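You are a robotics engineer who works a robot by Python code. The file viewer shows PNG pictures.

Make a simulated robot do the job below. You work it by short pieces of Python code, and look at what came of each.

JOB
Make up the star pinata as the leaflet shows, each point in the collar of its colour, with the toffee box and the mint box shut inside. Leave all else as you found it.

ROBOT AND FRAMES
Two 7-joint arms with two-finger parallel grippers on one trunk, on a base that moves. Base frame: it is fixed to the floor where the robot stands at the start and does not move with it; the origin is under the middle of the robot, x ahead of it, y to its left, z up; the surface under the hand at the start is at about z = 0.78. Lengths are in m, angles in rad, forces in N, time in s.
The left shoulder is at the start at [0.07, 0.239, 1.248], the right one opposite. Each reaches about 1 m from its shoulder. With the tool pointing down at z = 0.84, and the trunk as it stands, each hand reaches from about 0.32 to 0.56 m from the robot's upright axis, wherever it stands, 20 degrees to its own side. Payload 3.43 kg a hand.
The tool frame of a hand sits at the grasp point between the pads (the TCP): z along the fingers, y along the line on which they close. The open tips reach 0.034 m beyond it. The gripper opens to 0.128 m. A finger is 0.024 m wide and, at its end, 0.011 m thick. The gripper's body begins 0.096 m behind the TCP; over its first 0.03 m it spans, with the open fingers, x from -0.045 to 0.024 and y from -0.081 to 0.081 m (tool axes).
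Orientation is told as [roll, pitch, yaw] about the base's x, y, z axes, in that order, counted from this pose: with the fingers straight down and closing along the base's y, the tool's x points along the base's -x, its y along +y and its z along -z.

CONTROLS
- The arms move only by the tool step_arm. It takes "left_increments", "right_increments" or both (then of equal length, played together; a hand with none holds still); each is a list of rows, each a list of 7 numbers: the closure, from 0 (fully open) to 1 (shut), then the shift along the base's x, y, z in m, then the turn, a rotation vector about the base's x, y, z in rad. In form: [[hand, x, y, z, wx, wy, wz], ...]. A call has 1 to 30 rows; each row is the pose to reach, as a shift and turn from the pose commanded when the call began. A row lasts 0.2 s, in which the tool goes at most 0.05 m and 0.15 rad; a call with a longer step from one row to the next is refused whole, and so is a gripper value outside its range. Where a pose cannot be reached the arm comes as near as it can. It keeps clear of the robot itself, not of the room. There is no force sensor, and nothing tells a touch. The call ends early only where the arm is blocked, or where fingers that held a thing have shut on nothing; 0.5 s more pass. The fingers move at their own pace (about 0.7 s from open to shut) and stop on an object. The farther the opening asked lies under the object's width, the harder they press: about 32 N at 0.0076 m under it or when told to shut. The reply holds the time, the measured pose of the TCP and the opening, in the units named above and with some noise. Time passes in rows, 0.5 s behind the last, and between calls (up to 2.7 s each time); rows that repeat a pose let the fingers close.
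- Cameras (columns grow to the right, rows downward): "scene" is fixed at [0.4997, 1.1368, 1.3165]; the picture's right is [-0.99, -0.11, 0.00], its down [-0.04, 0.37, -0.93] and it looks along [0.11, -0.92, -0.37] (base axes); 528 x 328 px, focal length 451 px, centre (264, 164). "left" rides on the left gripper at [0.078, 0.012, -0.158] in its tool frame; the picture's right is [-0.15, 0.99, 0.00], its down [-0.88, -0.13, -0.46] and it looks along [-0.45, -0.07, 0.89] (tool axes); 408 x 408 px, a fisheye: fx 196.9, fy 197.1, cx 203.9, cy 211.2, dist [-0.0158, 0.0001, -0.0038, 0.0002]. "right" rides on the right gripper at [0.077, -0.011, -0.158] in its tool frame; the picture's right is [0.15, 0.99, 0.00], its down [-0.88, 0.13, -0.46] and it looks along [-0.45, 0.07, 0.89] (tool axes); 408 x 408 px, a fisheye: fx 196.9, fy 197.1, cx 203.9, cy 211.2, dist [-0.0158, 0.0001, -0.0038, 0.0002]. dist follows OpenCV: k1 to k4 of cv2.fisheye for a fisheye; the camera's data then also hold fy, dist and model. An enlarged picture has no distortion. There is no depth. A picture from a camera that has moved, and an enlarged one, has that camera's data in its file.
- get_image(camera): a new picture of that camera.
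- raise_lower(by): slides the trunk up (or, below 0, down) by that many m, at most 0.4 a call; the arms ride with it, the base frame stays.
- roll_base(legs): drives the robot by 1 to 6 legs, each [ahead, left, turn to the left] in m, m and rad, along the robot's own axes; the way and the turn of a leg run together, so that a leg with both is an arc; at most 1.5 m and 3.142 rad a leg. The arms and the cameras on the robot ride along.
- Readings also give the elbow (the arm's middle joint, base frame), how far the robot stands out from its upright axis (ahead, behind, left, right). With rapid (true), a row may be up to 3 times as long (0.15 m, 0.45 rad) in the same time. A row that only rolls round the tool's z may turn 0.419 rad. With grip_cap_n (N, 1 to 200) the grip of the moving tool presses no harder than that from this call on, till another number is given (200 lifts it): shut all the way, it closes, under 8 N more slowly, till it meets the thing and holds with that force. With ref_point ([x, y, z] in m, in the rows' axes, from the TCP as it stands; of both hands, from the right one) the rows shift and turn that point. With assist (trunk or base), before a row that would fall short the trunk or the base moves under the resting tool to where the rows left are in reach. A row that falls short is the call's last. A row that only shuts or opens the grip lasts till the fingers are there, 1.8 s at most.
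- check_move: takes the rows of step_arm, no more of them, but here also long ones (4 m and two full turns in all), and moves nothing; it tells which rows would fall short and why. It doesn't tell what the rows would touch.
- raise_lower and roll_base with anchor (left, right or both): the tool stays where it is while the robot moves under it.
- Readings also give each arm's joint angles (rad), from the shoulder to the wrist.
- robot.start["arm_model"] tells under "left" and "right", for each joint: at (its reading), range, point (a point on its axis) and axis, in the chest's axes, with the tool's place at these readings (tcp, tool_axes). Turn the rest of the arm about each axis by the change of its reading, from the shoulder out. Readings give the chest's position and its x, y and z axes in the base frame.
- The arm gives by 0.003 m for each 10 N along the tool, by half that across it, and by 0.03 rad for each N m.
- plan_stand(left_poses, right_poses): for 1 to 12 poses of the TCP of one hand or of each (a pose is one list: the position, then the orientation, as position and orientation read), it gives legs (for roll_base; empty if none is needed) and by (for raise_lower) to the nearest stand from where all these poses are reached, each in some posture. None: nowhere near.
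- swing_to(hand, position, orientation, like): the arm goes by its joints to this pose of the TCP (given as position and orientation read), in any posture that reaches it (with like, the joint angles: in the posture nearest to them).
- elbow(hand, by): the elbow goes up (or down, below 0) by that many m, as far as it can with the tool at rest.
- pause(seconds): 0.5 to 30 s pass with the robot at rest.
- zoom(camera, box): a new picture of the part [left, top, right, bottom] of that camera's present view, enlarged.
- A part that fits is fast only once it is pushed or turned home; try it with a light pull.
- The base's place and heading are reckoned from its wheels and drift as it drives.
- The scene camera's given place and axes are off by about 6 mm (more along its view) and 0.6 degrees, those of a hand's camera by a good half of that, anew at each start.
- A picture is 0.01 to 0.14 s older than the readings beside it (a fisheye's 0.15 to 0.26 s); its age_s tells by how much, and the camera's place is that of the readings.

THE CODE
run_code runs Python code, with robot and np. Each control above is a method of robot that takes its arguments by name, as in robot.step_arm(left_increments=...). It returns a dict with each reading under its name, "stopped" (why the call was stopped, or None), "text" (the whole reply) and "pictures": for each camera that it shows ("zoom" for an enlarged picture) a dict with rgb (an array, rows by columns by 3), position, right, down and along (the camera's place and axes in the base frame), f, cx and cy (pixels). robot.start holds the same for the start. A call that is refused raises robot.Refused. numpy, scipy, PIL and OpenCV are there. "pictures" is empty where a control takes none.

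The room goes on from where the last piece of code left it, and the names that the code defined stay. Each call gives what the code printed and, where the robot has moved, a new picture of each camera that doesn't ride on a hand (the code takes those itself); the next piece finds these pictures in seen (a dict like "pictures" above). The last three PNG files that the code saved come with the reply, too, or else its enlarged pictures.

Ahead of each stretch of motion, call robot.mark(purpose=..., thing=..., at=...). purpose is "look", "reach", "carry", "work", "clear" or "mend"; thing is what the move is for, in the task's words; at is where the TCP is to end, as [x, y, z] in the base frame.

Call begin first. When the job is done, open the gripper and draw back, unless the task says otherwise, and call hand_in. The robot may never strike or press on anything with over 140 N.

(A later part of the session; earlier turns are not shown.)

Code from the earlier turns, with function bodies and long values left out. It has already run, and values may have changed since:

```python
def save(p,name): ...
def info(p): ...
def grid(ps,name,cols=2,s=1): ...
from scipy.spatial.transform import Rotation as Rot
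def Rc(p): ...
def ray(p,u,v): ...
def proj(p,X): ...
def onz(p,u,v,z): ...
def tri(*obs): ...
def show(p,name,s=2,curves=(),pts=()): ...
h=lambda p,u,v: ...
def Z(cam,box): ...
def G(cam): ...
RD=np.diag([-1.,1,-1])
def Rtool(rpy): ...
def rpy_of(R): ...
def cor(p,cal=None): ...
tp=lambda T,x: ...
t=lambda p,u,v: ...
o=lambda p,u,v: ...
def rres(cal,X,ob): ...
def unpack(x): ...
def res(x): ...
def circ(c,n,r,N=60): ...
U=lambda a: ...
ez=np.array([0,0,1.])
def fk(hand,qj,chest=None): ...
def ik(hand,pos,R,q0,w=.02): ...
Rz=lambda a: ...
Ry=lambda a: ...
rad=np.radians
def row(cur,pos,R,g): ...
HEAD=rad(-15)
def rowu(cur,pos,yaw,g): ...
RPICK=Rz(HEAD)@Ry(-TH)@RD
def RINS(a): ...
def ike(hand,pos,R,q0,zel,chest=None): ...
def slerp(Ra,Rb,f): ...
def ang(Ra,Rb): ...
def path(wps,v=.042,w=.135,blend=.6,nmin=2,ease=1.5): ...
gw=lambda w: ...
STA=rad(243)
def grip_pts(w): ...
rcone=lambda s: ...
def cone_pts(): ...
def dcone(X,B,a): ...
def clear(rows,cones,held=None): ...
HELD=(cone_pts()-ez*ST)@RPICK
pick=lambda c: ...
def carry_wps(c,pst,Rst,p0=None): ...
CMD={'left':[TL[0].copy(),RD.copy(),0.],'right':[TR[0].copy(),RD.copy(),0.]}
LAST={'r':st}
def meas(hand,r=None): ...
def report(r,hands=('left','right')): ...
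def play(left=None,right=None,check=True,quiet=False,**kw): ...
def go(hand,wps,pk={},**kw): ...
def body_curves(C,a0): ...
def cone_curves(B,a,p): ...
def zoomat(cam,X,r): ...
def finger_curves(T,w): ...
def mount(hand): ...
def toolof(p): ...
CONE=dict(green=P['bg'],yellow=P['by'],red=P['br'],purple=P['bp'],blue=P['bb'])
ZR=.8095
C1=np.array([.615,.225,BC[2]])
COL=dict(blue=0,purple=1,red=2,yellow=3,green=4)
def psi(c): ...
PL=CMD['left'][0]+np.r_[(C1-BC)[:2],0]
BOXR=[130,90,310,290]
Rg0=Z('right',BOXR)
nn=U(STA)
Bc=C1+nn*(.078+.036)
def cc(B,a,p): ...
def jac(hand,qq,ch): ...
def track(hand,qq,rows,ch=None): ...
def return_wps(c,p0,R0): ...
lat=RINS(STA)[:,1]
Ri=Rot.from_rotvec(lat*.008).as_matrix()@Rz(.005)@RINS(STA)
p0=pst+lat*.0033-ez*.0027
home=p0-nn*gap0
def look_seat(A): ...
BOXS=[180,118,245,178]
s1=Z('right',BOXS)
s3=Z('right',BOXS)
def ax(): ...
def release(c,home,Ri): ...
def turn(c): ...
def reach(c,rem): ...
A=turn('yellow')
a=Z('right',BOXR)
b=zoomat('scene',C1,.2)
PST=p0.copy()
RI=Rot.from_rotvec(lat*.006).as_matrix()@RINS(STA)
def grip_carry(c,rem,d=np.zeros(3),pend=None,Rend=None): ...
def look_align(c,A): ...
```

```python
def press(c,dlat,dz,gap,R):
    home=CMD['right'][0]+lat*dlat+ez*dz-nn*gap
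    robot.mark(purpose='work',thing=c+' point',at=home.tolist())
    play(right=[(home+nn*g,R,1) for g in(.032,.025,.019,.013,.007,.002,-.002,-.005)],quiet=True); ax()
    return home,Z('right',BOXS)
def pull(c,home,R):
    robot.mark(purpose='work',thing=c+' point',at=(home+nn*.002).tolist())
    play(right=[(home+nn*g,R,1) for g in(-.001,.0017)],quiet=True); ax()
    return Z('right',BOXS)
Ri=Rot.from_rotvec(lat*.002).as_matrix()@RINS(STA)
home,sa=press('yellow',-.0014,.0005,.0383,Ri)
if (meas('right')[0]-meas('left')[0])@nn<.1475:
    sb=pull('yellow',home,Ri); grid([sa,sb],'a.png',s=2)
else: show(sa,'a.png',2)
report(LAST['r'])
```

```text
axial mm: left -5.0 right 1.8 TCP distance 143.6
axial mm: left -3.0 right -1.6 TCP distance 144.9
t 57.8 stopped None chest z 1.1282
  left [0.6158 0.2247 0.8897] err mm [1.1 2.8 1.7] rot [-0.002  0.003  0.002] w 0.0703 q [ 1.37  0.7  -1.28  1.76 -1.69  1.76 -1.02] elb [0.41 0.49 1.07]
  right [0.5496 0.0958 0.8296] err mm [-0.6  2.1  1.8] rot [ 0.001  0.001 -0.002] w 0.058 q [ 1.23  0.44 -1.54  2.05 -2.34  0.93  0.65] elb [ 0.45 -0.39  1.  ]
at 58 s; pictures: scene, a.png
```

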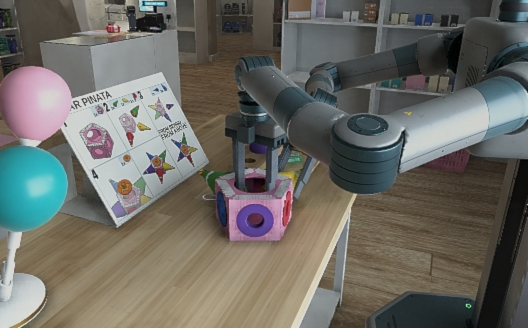

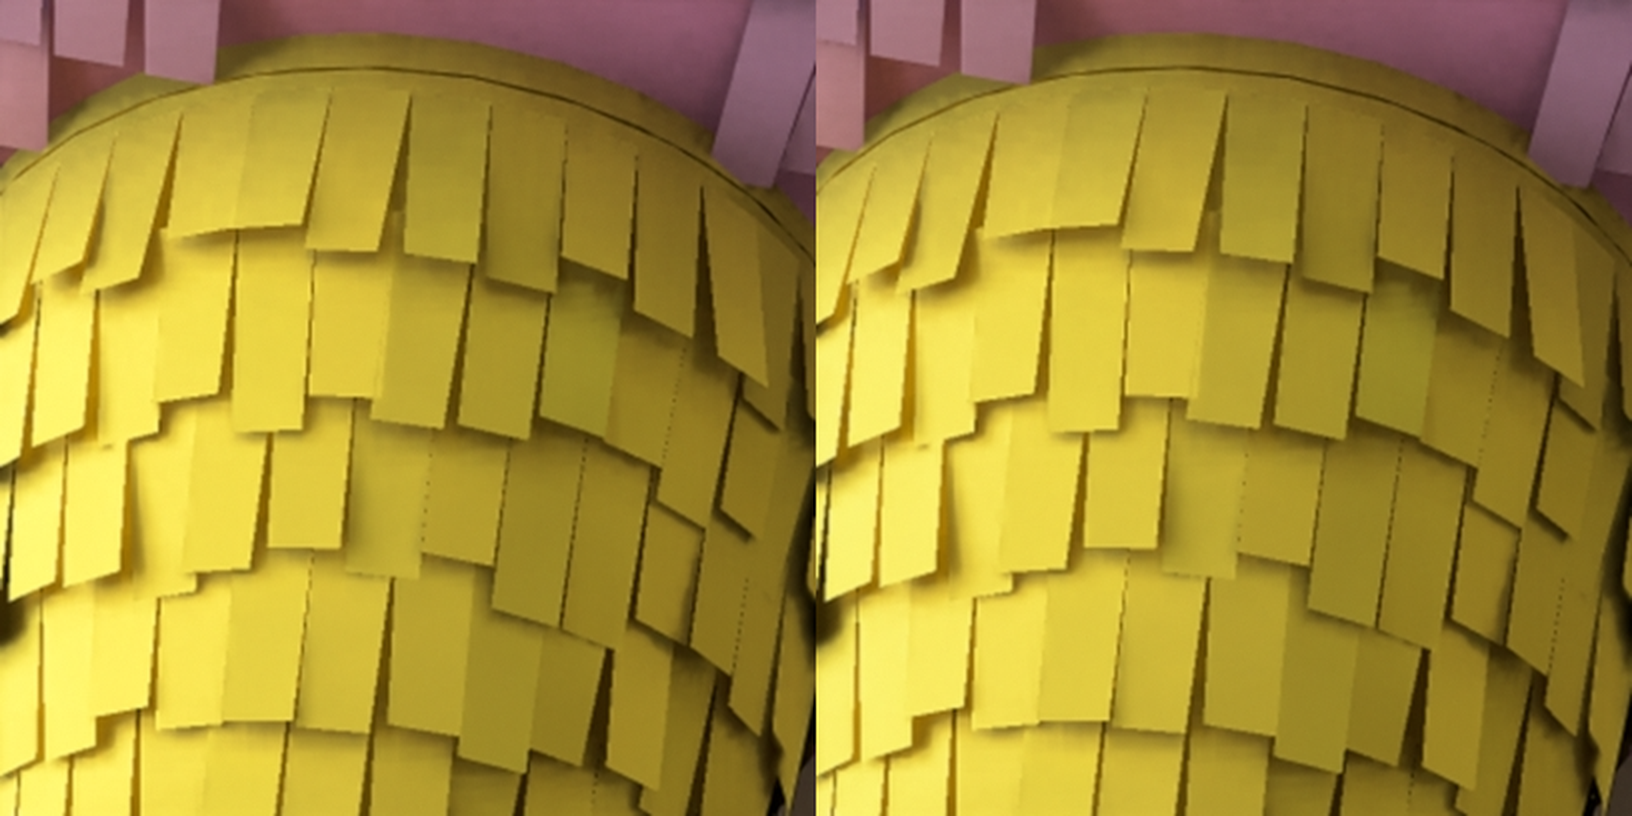

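```python
PST=home+nn*.0383; RI=Ri
release('yellow',home,Ri)
A=turn('red')
OFFP=np.array([.0012,-.0008,-.002])
reach('red',['red','purple','blue'])
def look_pick(c,A,done):
    a=Z('right',BOXR); grid([show(cor(a),None,2,cone_curves(np.r_[CONE[c][:2],ZR],ez,a)),show(Rg0,None,2)],'a.png')
    b=zoomat('scene',C1,.2); cv=body_curves(C1,A)[:3]
    for d in done:
        n=U(A+(COL[d]+.5)*2*np.pi/5); cv+=cone_curves(C1+n*.078,n,b)[2:]
    show(cor(b),'b.png',2,cv); print('off mm',(meas('right')[0]-pick(c))*1e3)
look_pick('red',A,['green','yellow'])
```

```text
21 [0.111 0.1   0.089 0.086 0.092 0.1   0.089 0.074 0.055 0.041 0.039 0.049 0.026 0.018 0.022 0.032 0.03  0.022 0.017 0.014 0.013]
t 67.6 stopped None chest z 1.1275
  left [0.615  0.2239 0.8893] err mm [0.3 2.  1.3] rot [-0.001  0.    -0.003] w 0.0703 q [ 1.38  0.7  -1.3   1.76 -1.68  1.74  0.24] elb [0.41 0.49 1.07]
  right [ 0.5916 -0.3701  0.8786] err mm [-1.7  0.2  2.1] rot [0.007 0.003 0.002] w 0.0846 q [ 1.71  1.13 -2.01  2.31 -2.56  1.29 -1.46] elb [ 0.28 -0.62  1.14]
off mm [-0.4681 -0.5832  0.1   ]
at 68 s; pictures: scene, a.png, b.png
```

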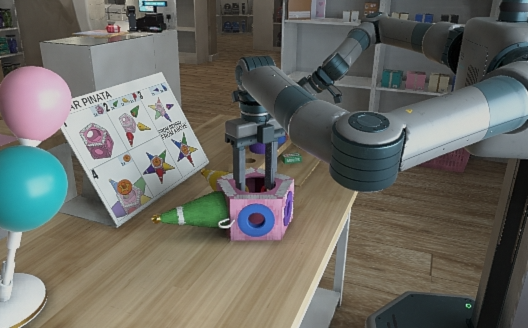

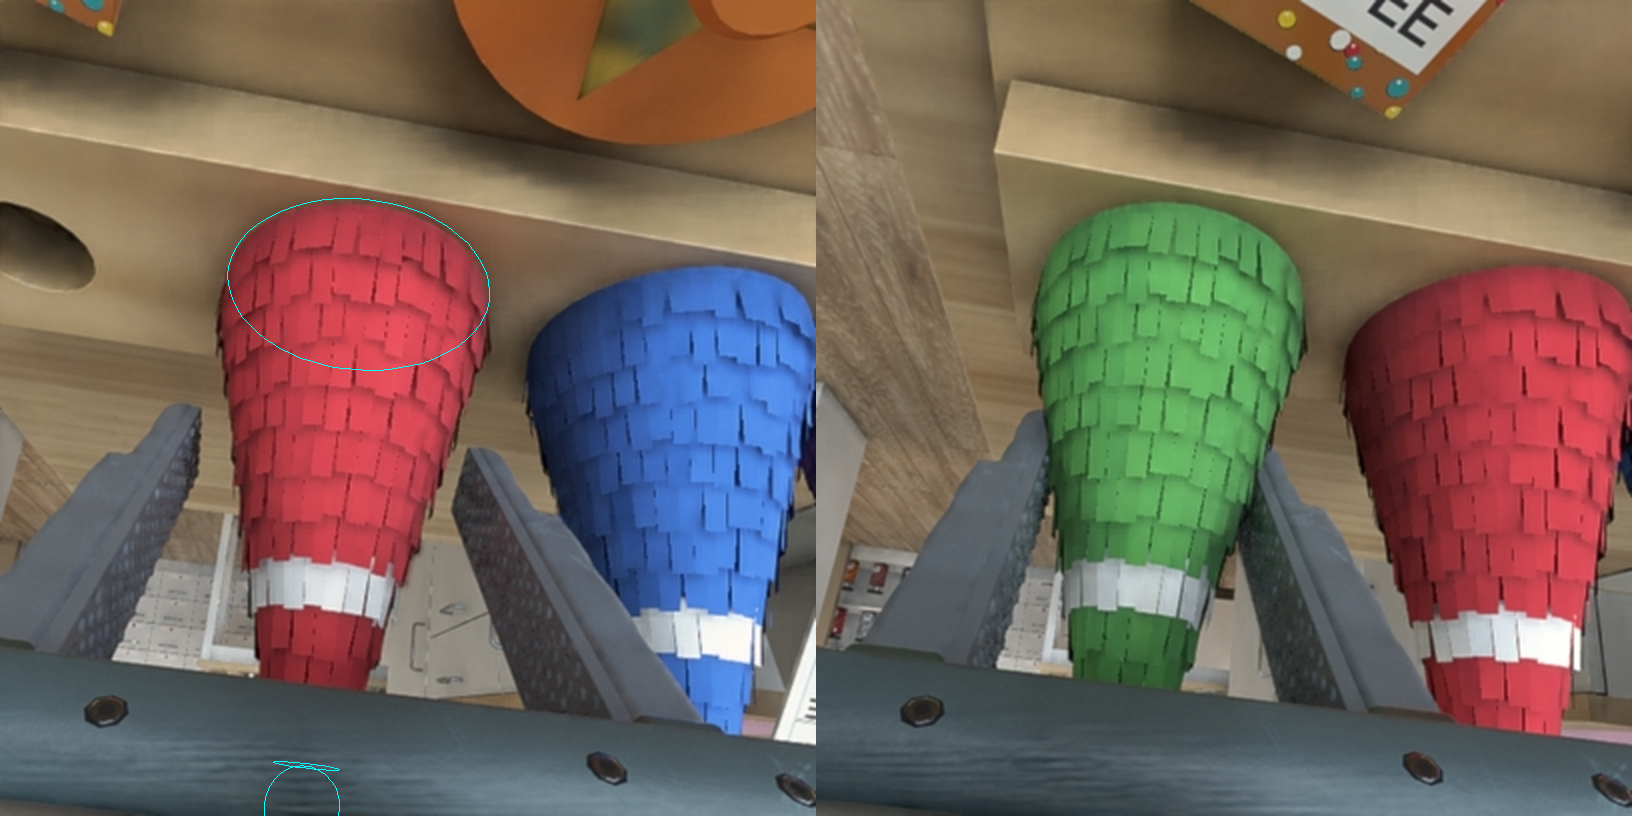

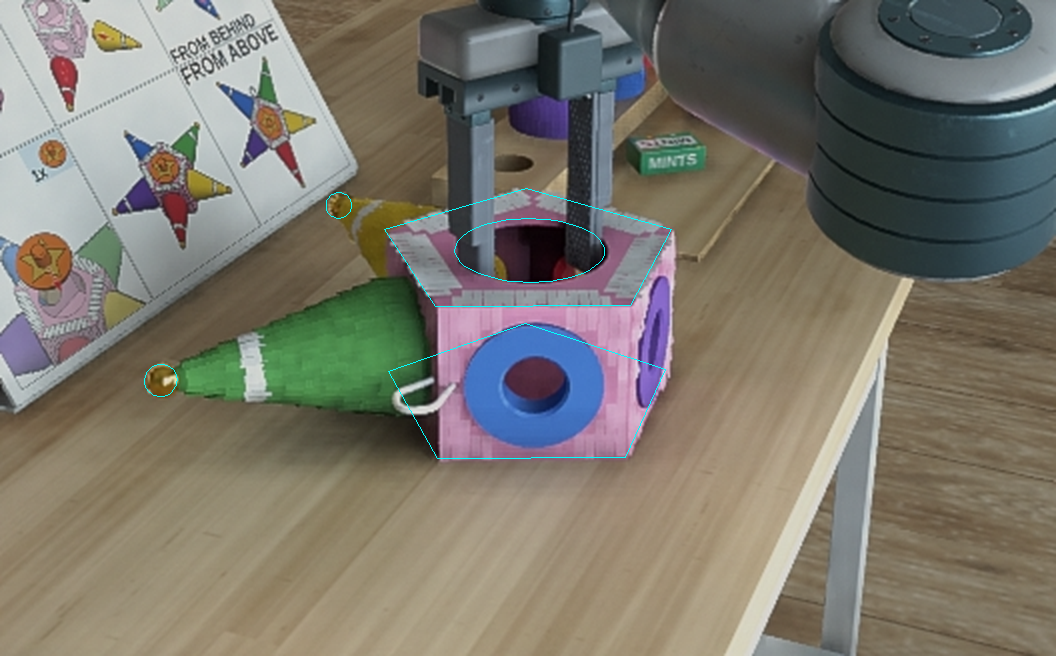

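```python
g0=grip_carry('red',['purple','blue'],np.zeros(3),PST-lat*.0012)
VA=look_align('red',A)
```

```text
width 0.0576
23 0.024
elbow lowest 1.01
t 75.7 stopped None chest z 1.1285
  left [0.615  0.224  0.8892] err mm [0.3 2.1 1.2] rot [-0.001  0.    -0.001] w 0.0703 q [ 1.39  0.7  -1.3   1.77 -1.68  1.74  0.24] elb [0.41 0.49 1.07]
  right [0.5313 0.062  0.8302] err mm [-1.2  0.4  2.4] rot [-0.    -0.002  0.001] w 0.0577 q [ 1.25  0.52 -1.57  2.14 -2.36  0.92  0.67] elb [ 0.44 -0.42  1.  ]
axial mm: left -2.0 right 0.2 TCP distance 182.3
at 77 s; pictures: scene, a.png, b.png, c.png
```

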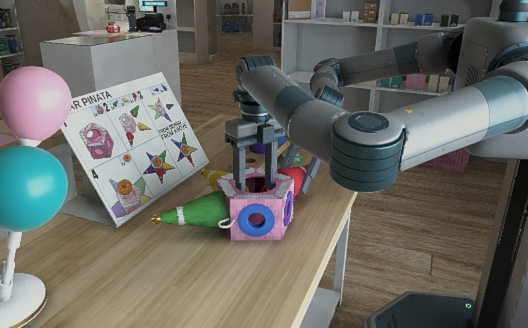

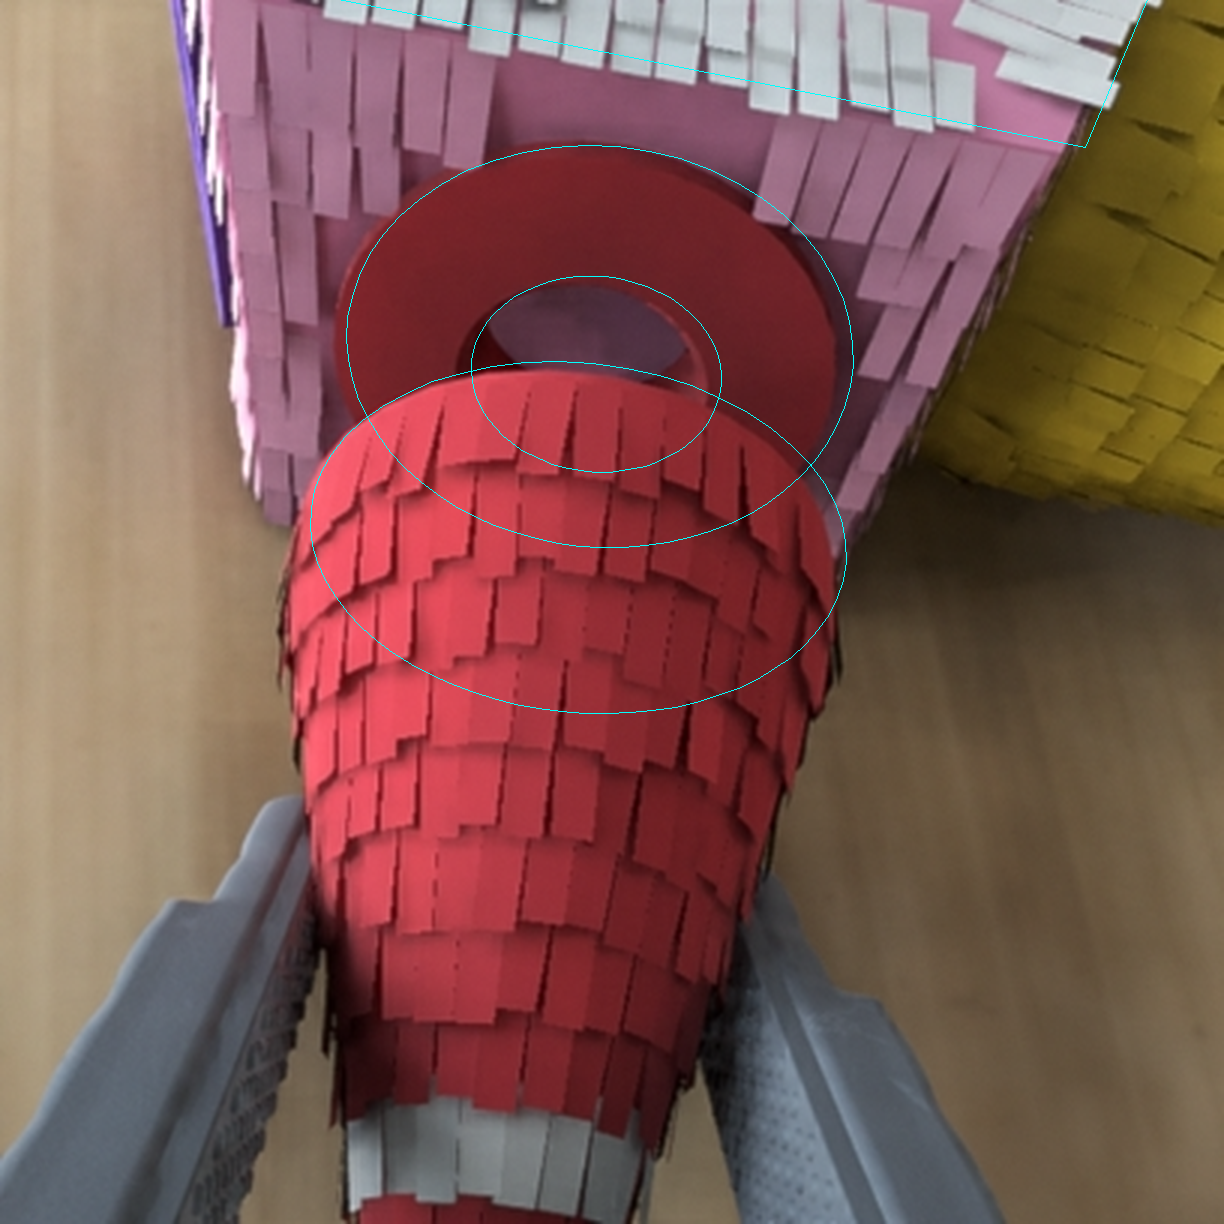

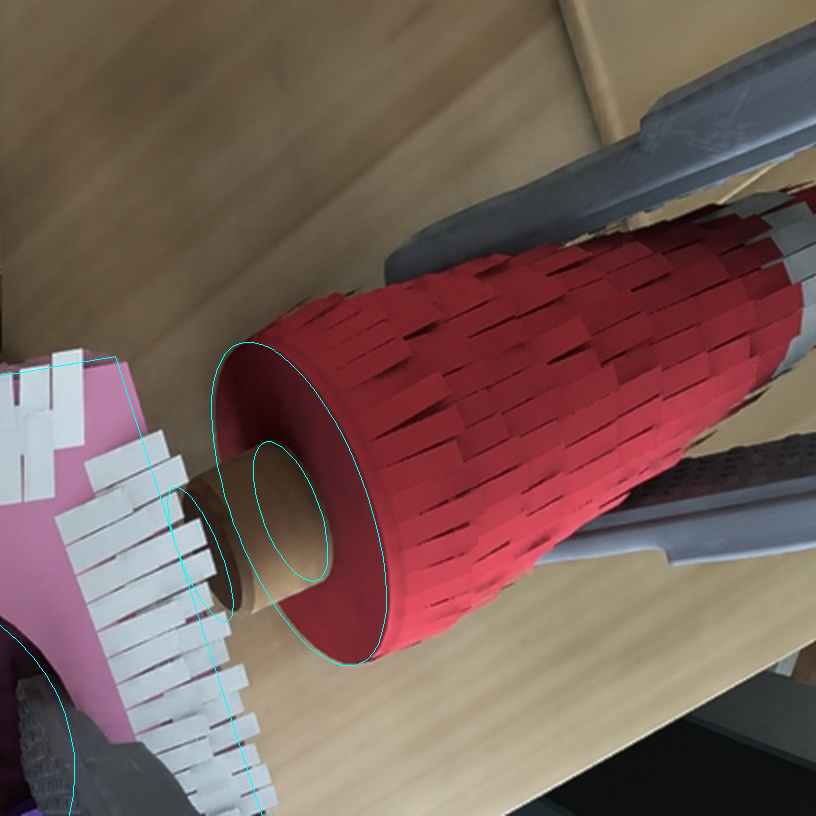

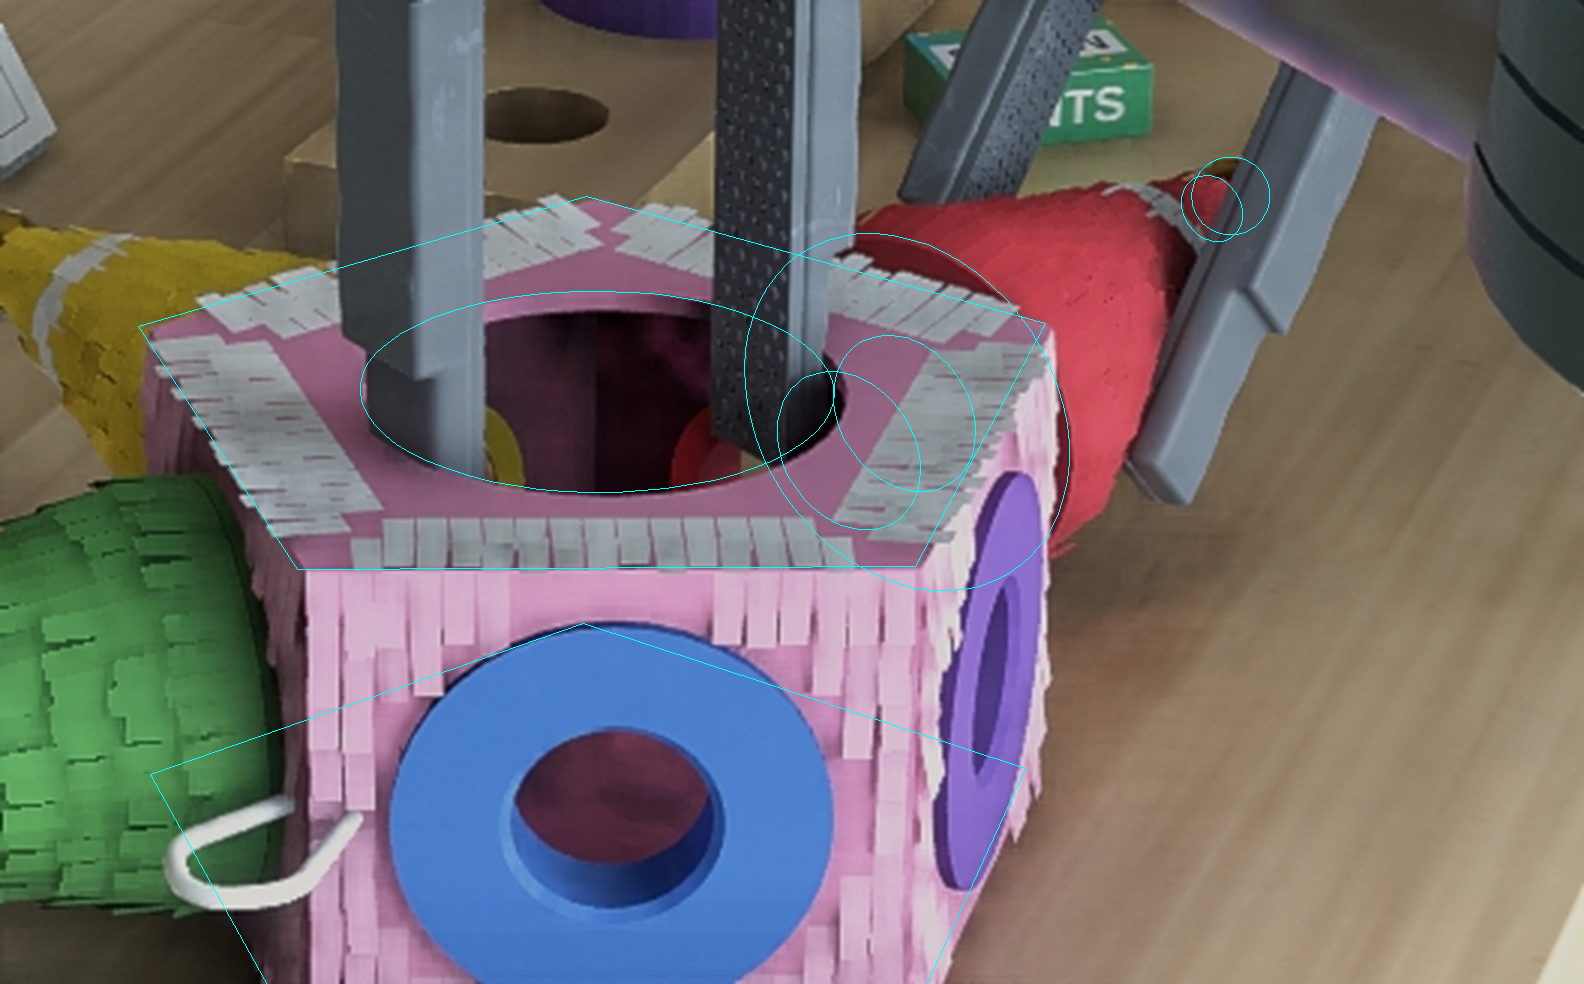

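```python
home,sa=press('red',-.0006,-.0002,.0362,Ri)
if (meas('right')[0]-meas('left')[0])@nn<.1485:
    sb=pull('red',home,Ri); grid([sa,sb],'a.png',s=2)
else: show(sa,'a.png',2)
report(LAST['r'])
```

```text
axial mm: left -5.4 right 2.6 TCP distance 146.8
axial mm: left -3.3 right -2.8 TCP distance 146.1
t 79.4 stopped None chest z 1.1302
  left [0.6149 0.2255 0.8895] err mm [0.2 3.6 1.5] rot [-0.003  0.     0.004] w 0.0703 q [ 1.38  0.7  -1.3   1.77 -1.68  1.74  0.25] elb [0.41 0.49 1.07]
  right [0.5469 0.0962 0.8309] err mm [-0.8  3.6  3.3] rot [-0.    -0.002 -0.001] w 0.0577 q [ 1.25  0.44 -1.57  2.06 -2.35  0.92  0.68] elb [ 0.45 -0.39  1.  ]
at 79 s; pictures: scene, a.png
```

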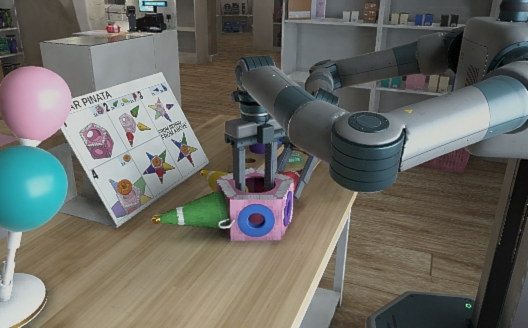

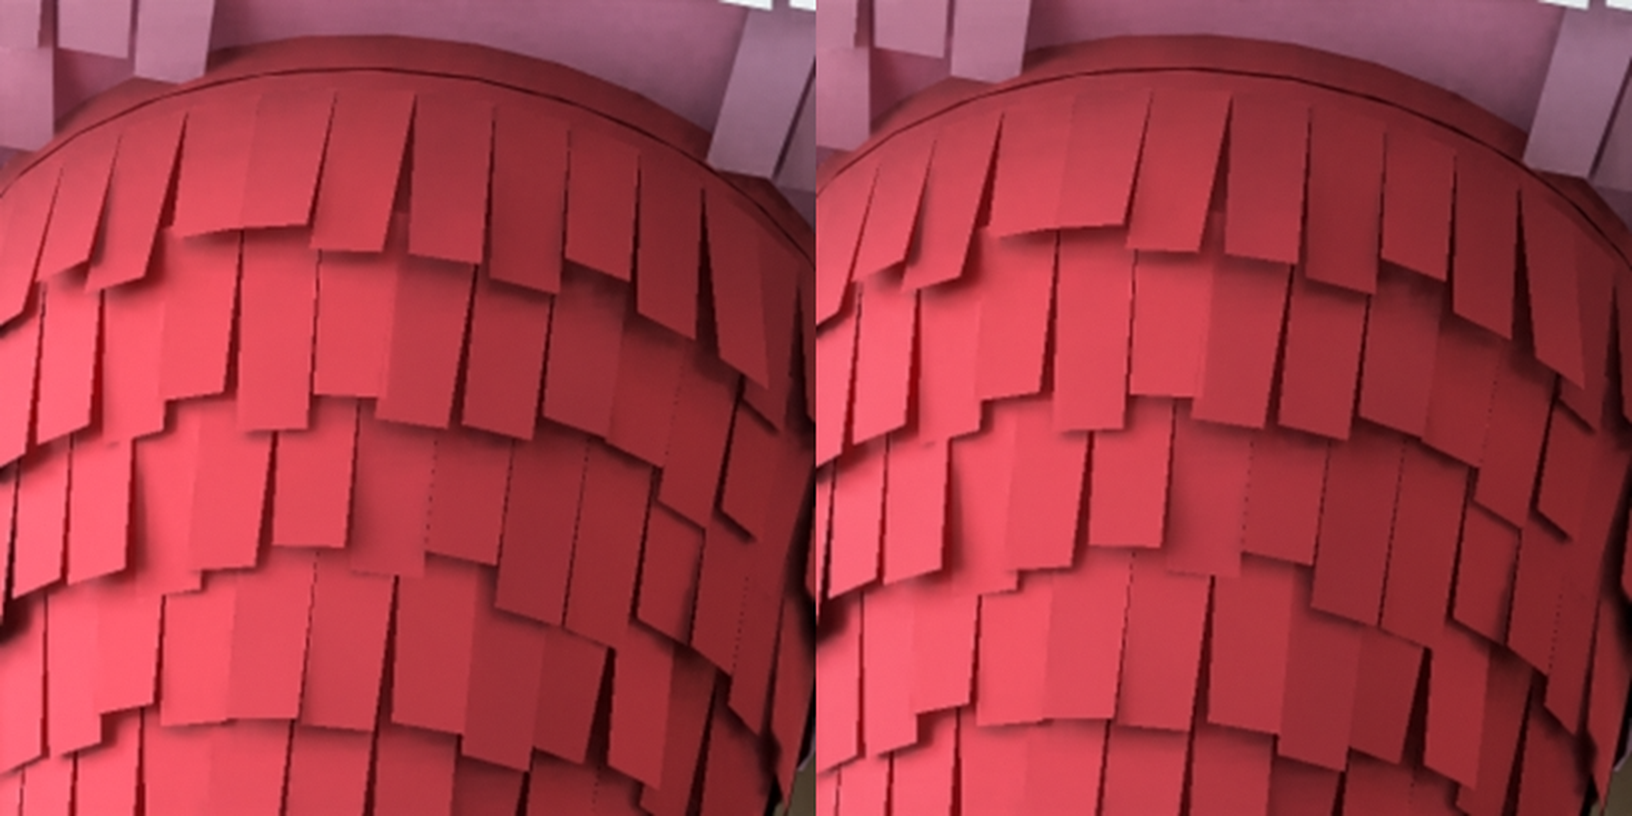

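```python
PST=home+nn*.037
release('red',home,Ri)
A=turn('purple')
OFFP=np.array([.0009,-.0008,-.002])
reach('purple',['purple','blue'])
look_pick('purple',A,['green','yellow','red'])
```

```text
21 [0.113 0.107 0.105 0.108 0.117 0.13  0.144 0.148 0.137 0.118 0.095 0.073 0.053 0.038 0.032 0.033 0.031 0.022 0.017 0.014 0.013]
t 89.1 stopped None chest z 1.1279
  left [0.6154 0.2244 0.89  ] err mm [0.7 2.5 2. ] rot [-0.002 -0.    -0.004] w 0.0703 q [ 1.36  0.7  -1.25  1.77 -1.7   1.77  1.5 ] elb [0.41 0.49 1.07]
  right [ 0.6449 -0.1764  0.8774] err mm [-1.3  0.2  0.9] rot [-0.     0.002  0.004] w 0.0845 q [ 1.81  0.53 -2.12  2.14 -2.4   1.41 -1.06] elb [ 0.45 -0.44  1.2 ]
off mm [-0.4304 -0.5507 -1.1   ]
at 90 s; pictures: scene, a.png, b.png
```

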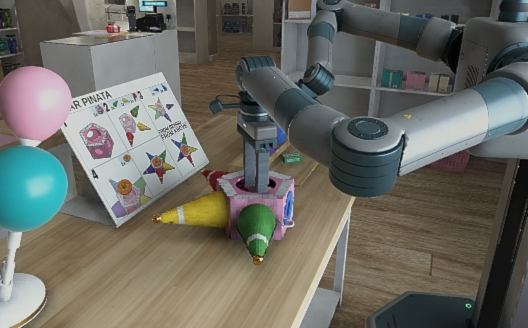

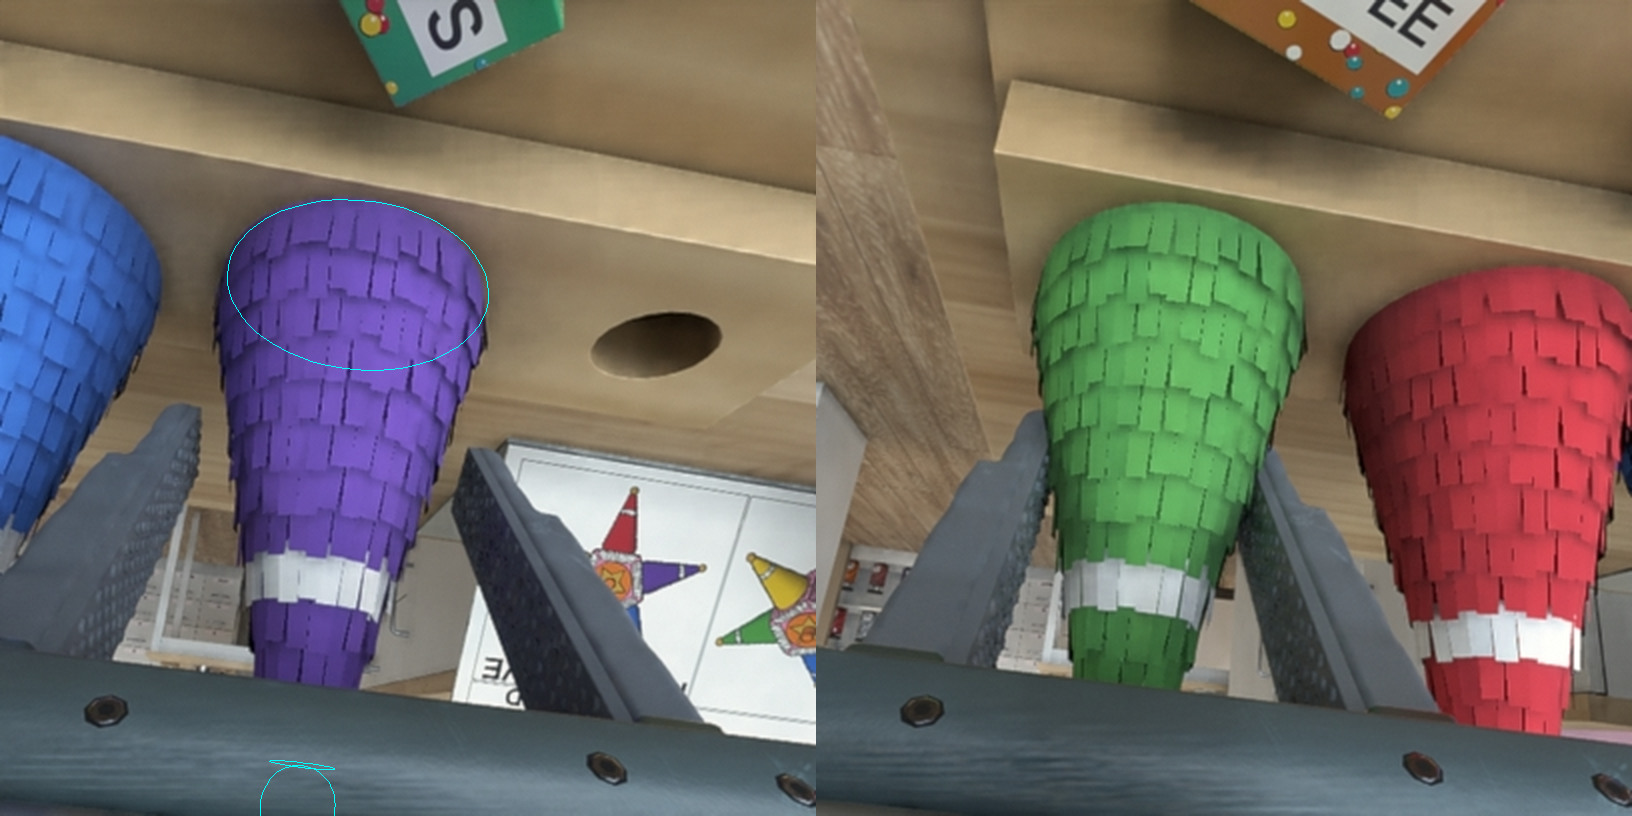

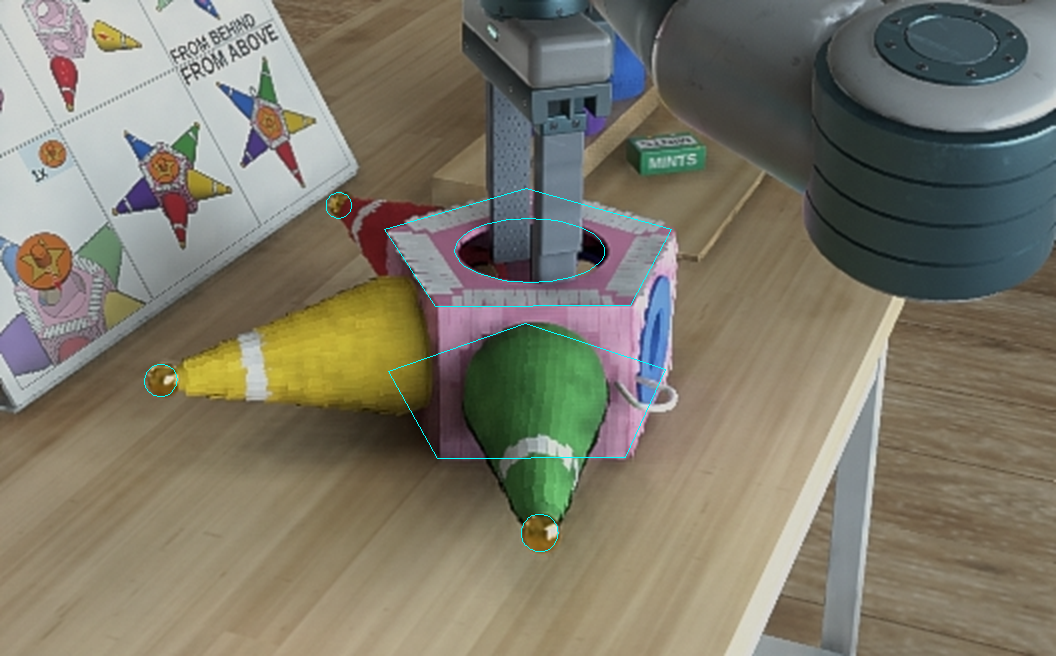

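```python
g0=grip_carry('purple',['blue'],np.array([-.0003,-.0006,.0006]),PST)
VA=look_align('purple',A)
```

```text
width 0.0575
23 0.022
elbow lowest 0.99
t 96.1 stopped None chest z 1.1277
  left [0.6154 0.2243 0.8899] err mm [0.7 2.4 1.9] rot [-0.002 -0.    -0.002] w 0.0703 q [ 1.36  0.7  -1.25  1.77 -1.7   1.77  1.5 ] elb [0.41 0.49 1.07]
  right [0.531  0.0609 0.8288] err mm [-0.6 -0.3  1.2] rot [ 0.002 -0.004 -0.003] w 0.0575 q [ 1.2   0.52 -1.52  2.15 -2.36  0.96  0.64] elb [ 0.43 -0.42  0.99]
axial mm: left -2.5 right 0.5 TCP distance 183.9
at 97 s; pictures: scene, a.png, b.png, c.png
```

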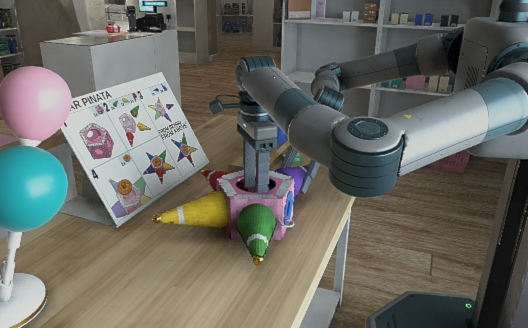

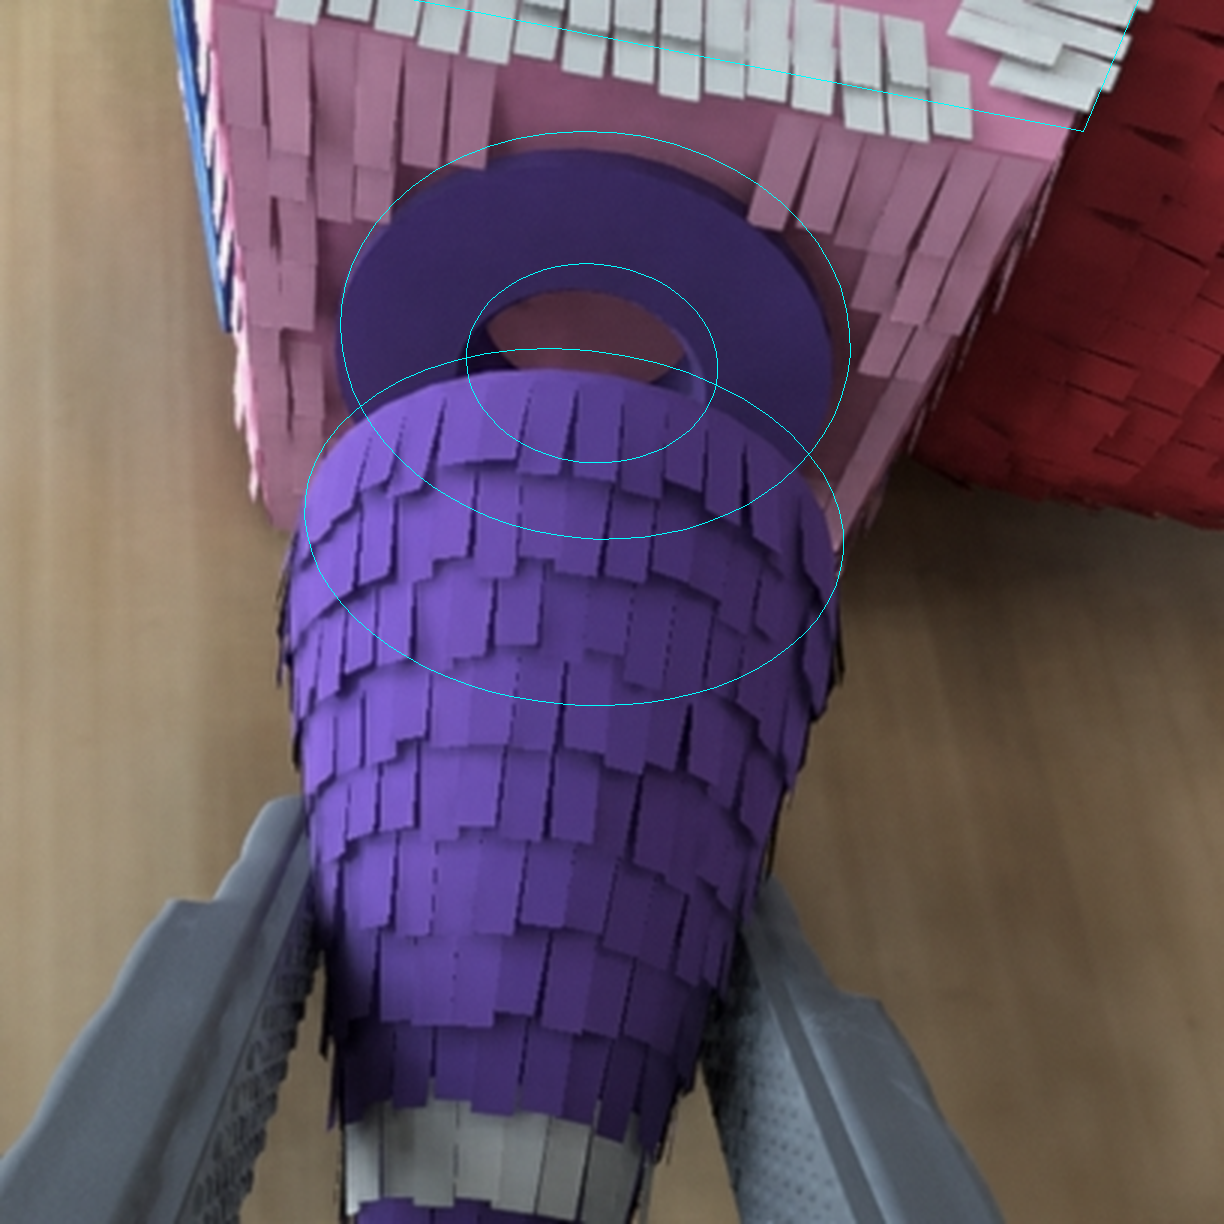

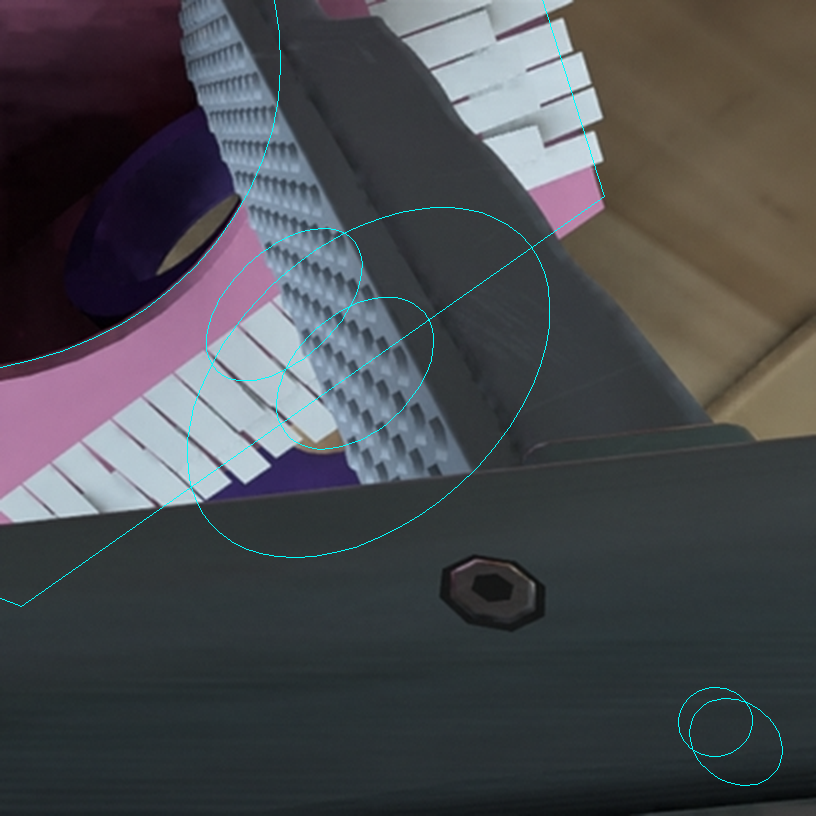

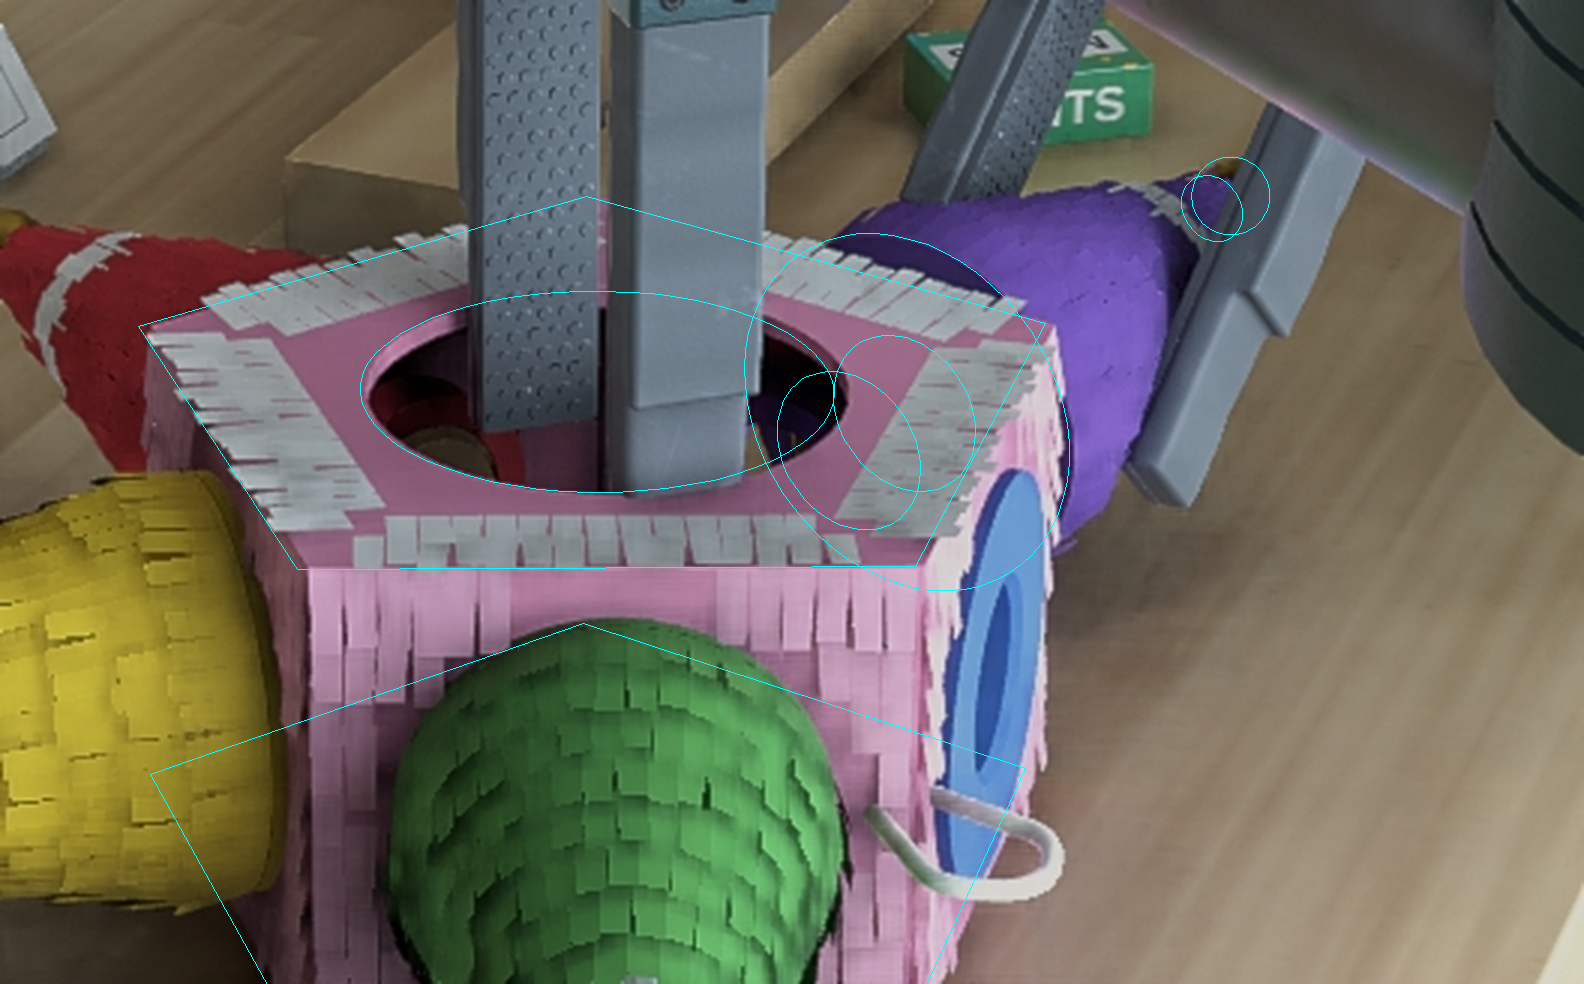

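```python
home,sa=press('purple',-.0006,.0003,.0348,Ri)
if (meas('right')[0]-meas('left')[0])@nn<.1505:
    sb=pull('purple',home,Ri); grid([sa,sb],'a.png',s=2)
else: show(sa,'a.png',2)
report(LAST['r'])
```

```text
axial mm: left -3.7 right 3.5 TCP distance 148.2
axial mm: left -2.5 right -1.6 TCP distance 148.6
t 99.5 stopped None chest z 1.1276
  left [0.6144 0.2248 0.8896] err mm [-0.3  2.9  1.6] rot [-0.002 -0.    -0.002] w 0.0703 q [ 1.36  0.7  -1.25  1.77 -1.7   1.77  1.5 ] elb [0.41 0.49 1.06]
  right [0.5461 0.0928 0.8289] err mm [-0.   1.8  1. ] rot [ 0.001 -0.003 -0.005] w 0.0575 q [ 1.2   0.44 -1.51  2.07 -2.35  0.96  0.63] elb [ 0.44 -0.39  0.99]
at 100 s; pictures: scene, a.png
```

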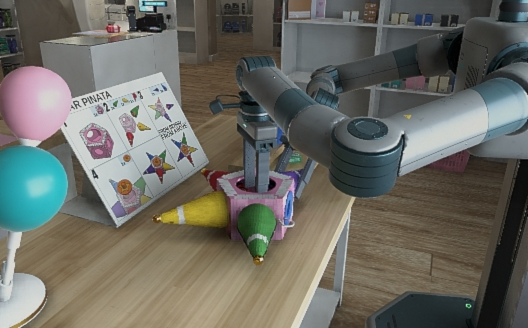

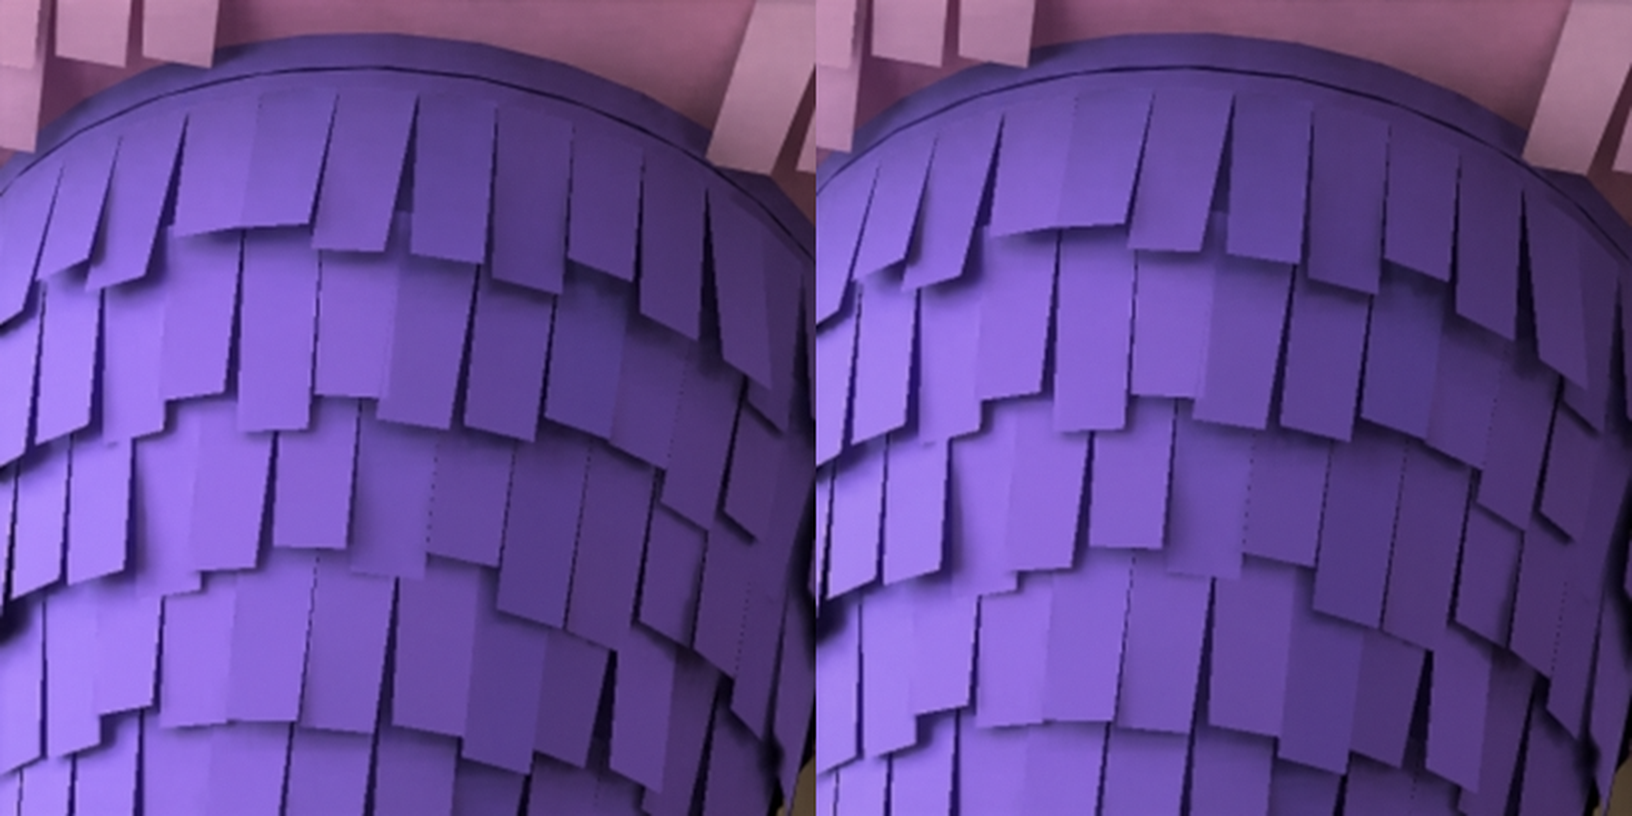

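```python
PST=home+nn*.0365
print(robot.check_move(left_increments=[row(CMD['left'],PL,Rz(psi('blue'))@RD,gw(.082))])['text'])
release('purple',home,Ri)
A=turn('blue')
OFFP=np.array([.001,-.001,-.0017])
reach('blue',['blue'])
look_pick('blue',A,['green','yellow','red','purple'])
```

```text
every row is in reach
21 [0.164 0.16  0.162 0.166 0.17  0.176 0.179 0.18  0.17  0.141 0.111 0.083 0.057 0.036 0.029 0.033 0.031 0.022 0.017 0.014 0.013]
t 111.3 stopped None chest z 1.1288
  left [0.6147 0.2245 0.8896] err mm [-0.   2.6  1.6] rot [ 0.    -0.001 -0.   ] w 0.0703 q [ 1.37  0.7  -1.28  1.77 -1.7   1.75  2.76] elb [0.41 0.49 1.07]
  right [ 0.6185 -0.2742  0.8783] err mm [-2.  -0.2  1.5] rot [0.005 0.001 0.002] w 0.0844 q [ 1.72  0.84 -2.02  2.26 -2.51  1.42 -1.26] elb [ 0.37 -0.54  1.16]
off mm [-0.9929 -1.2169 -0.2   ]
at 112 s; pictures: scene, a.png, b.png
```

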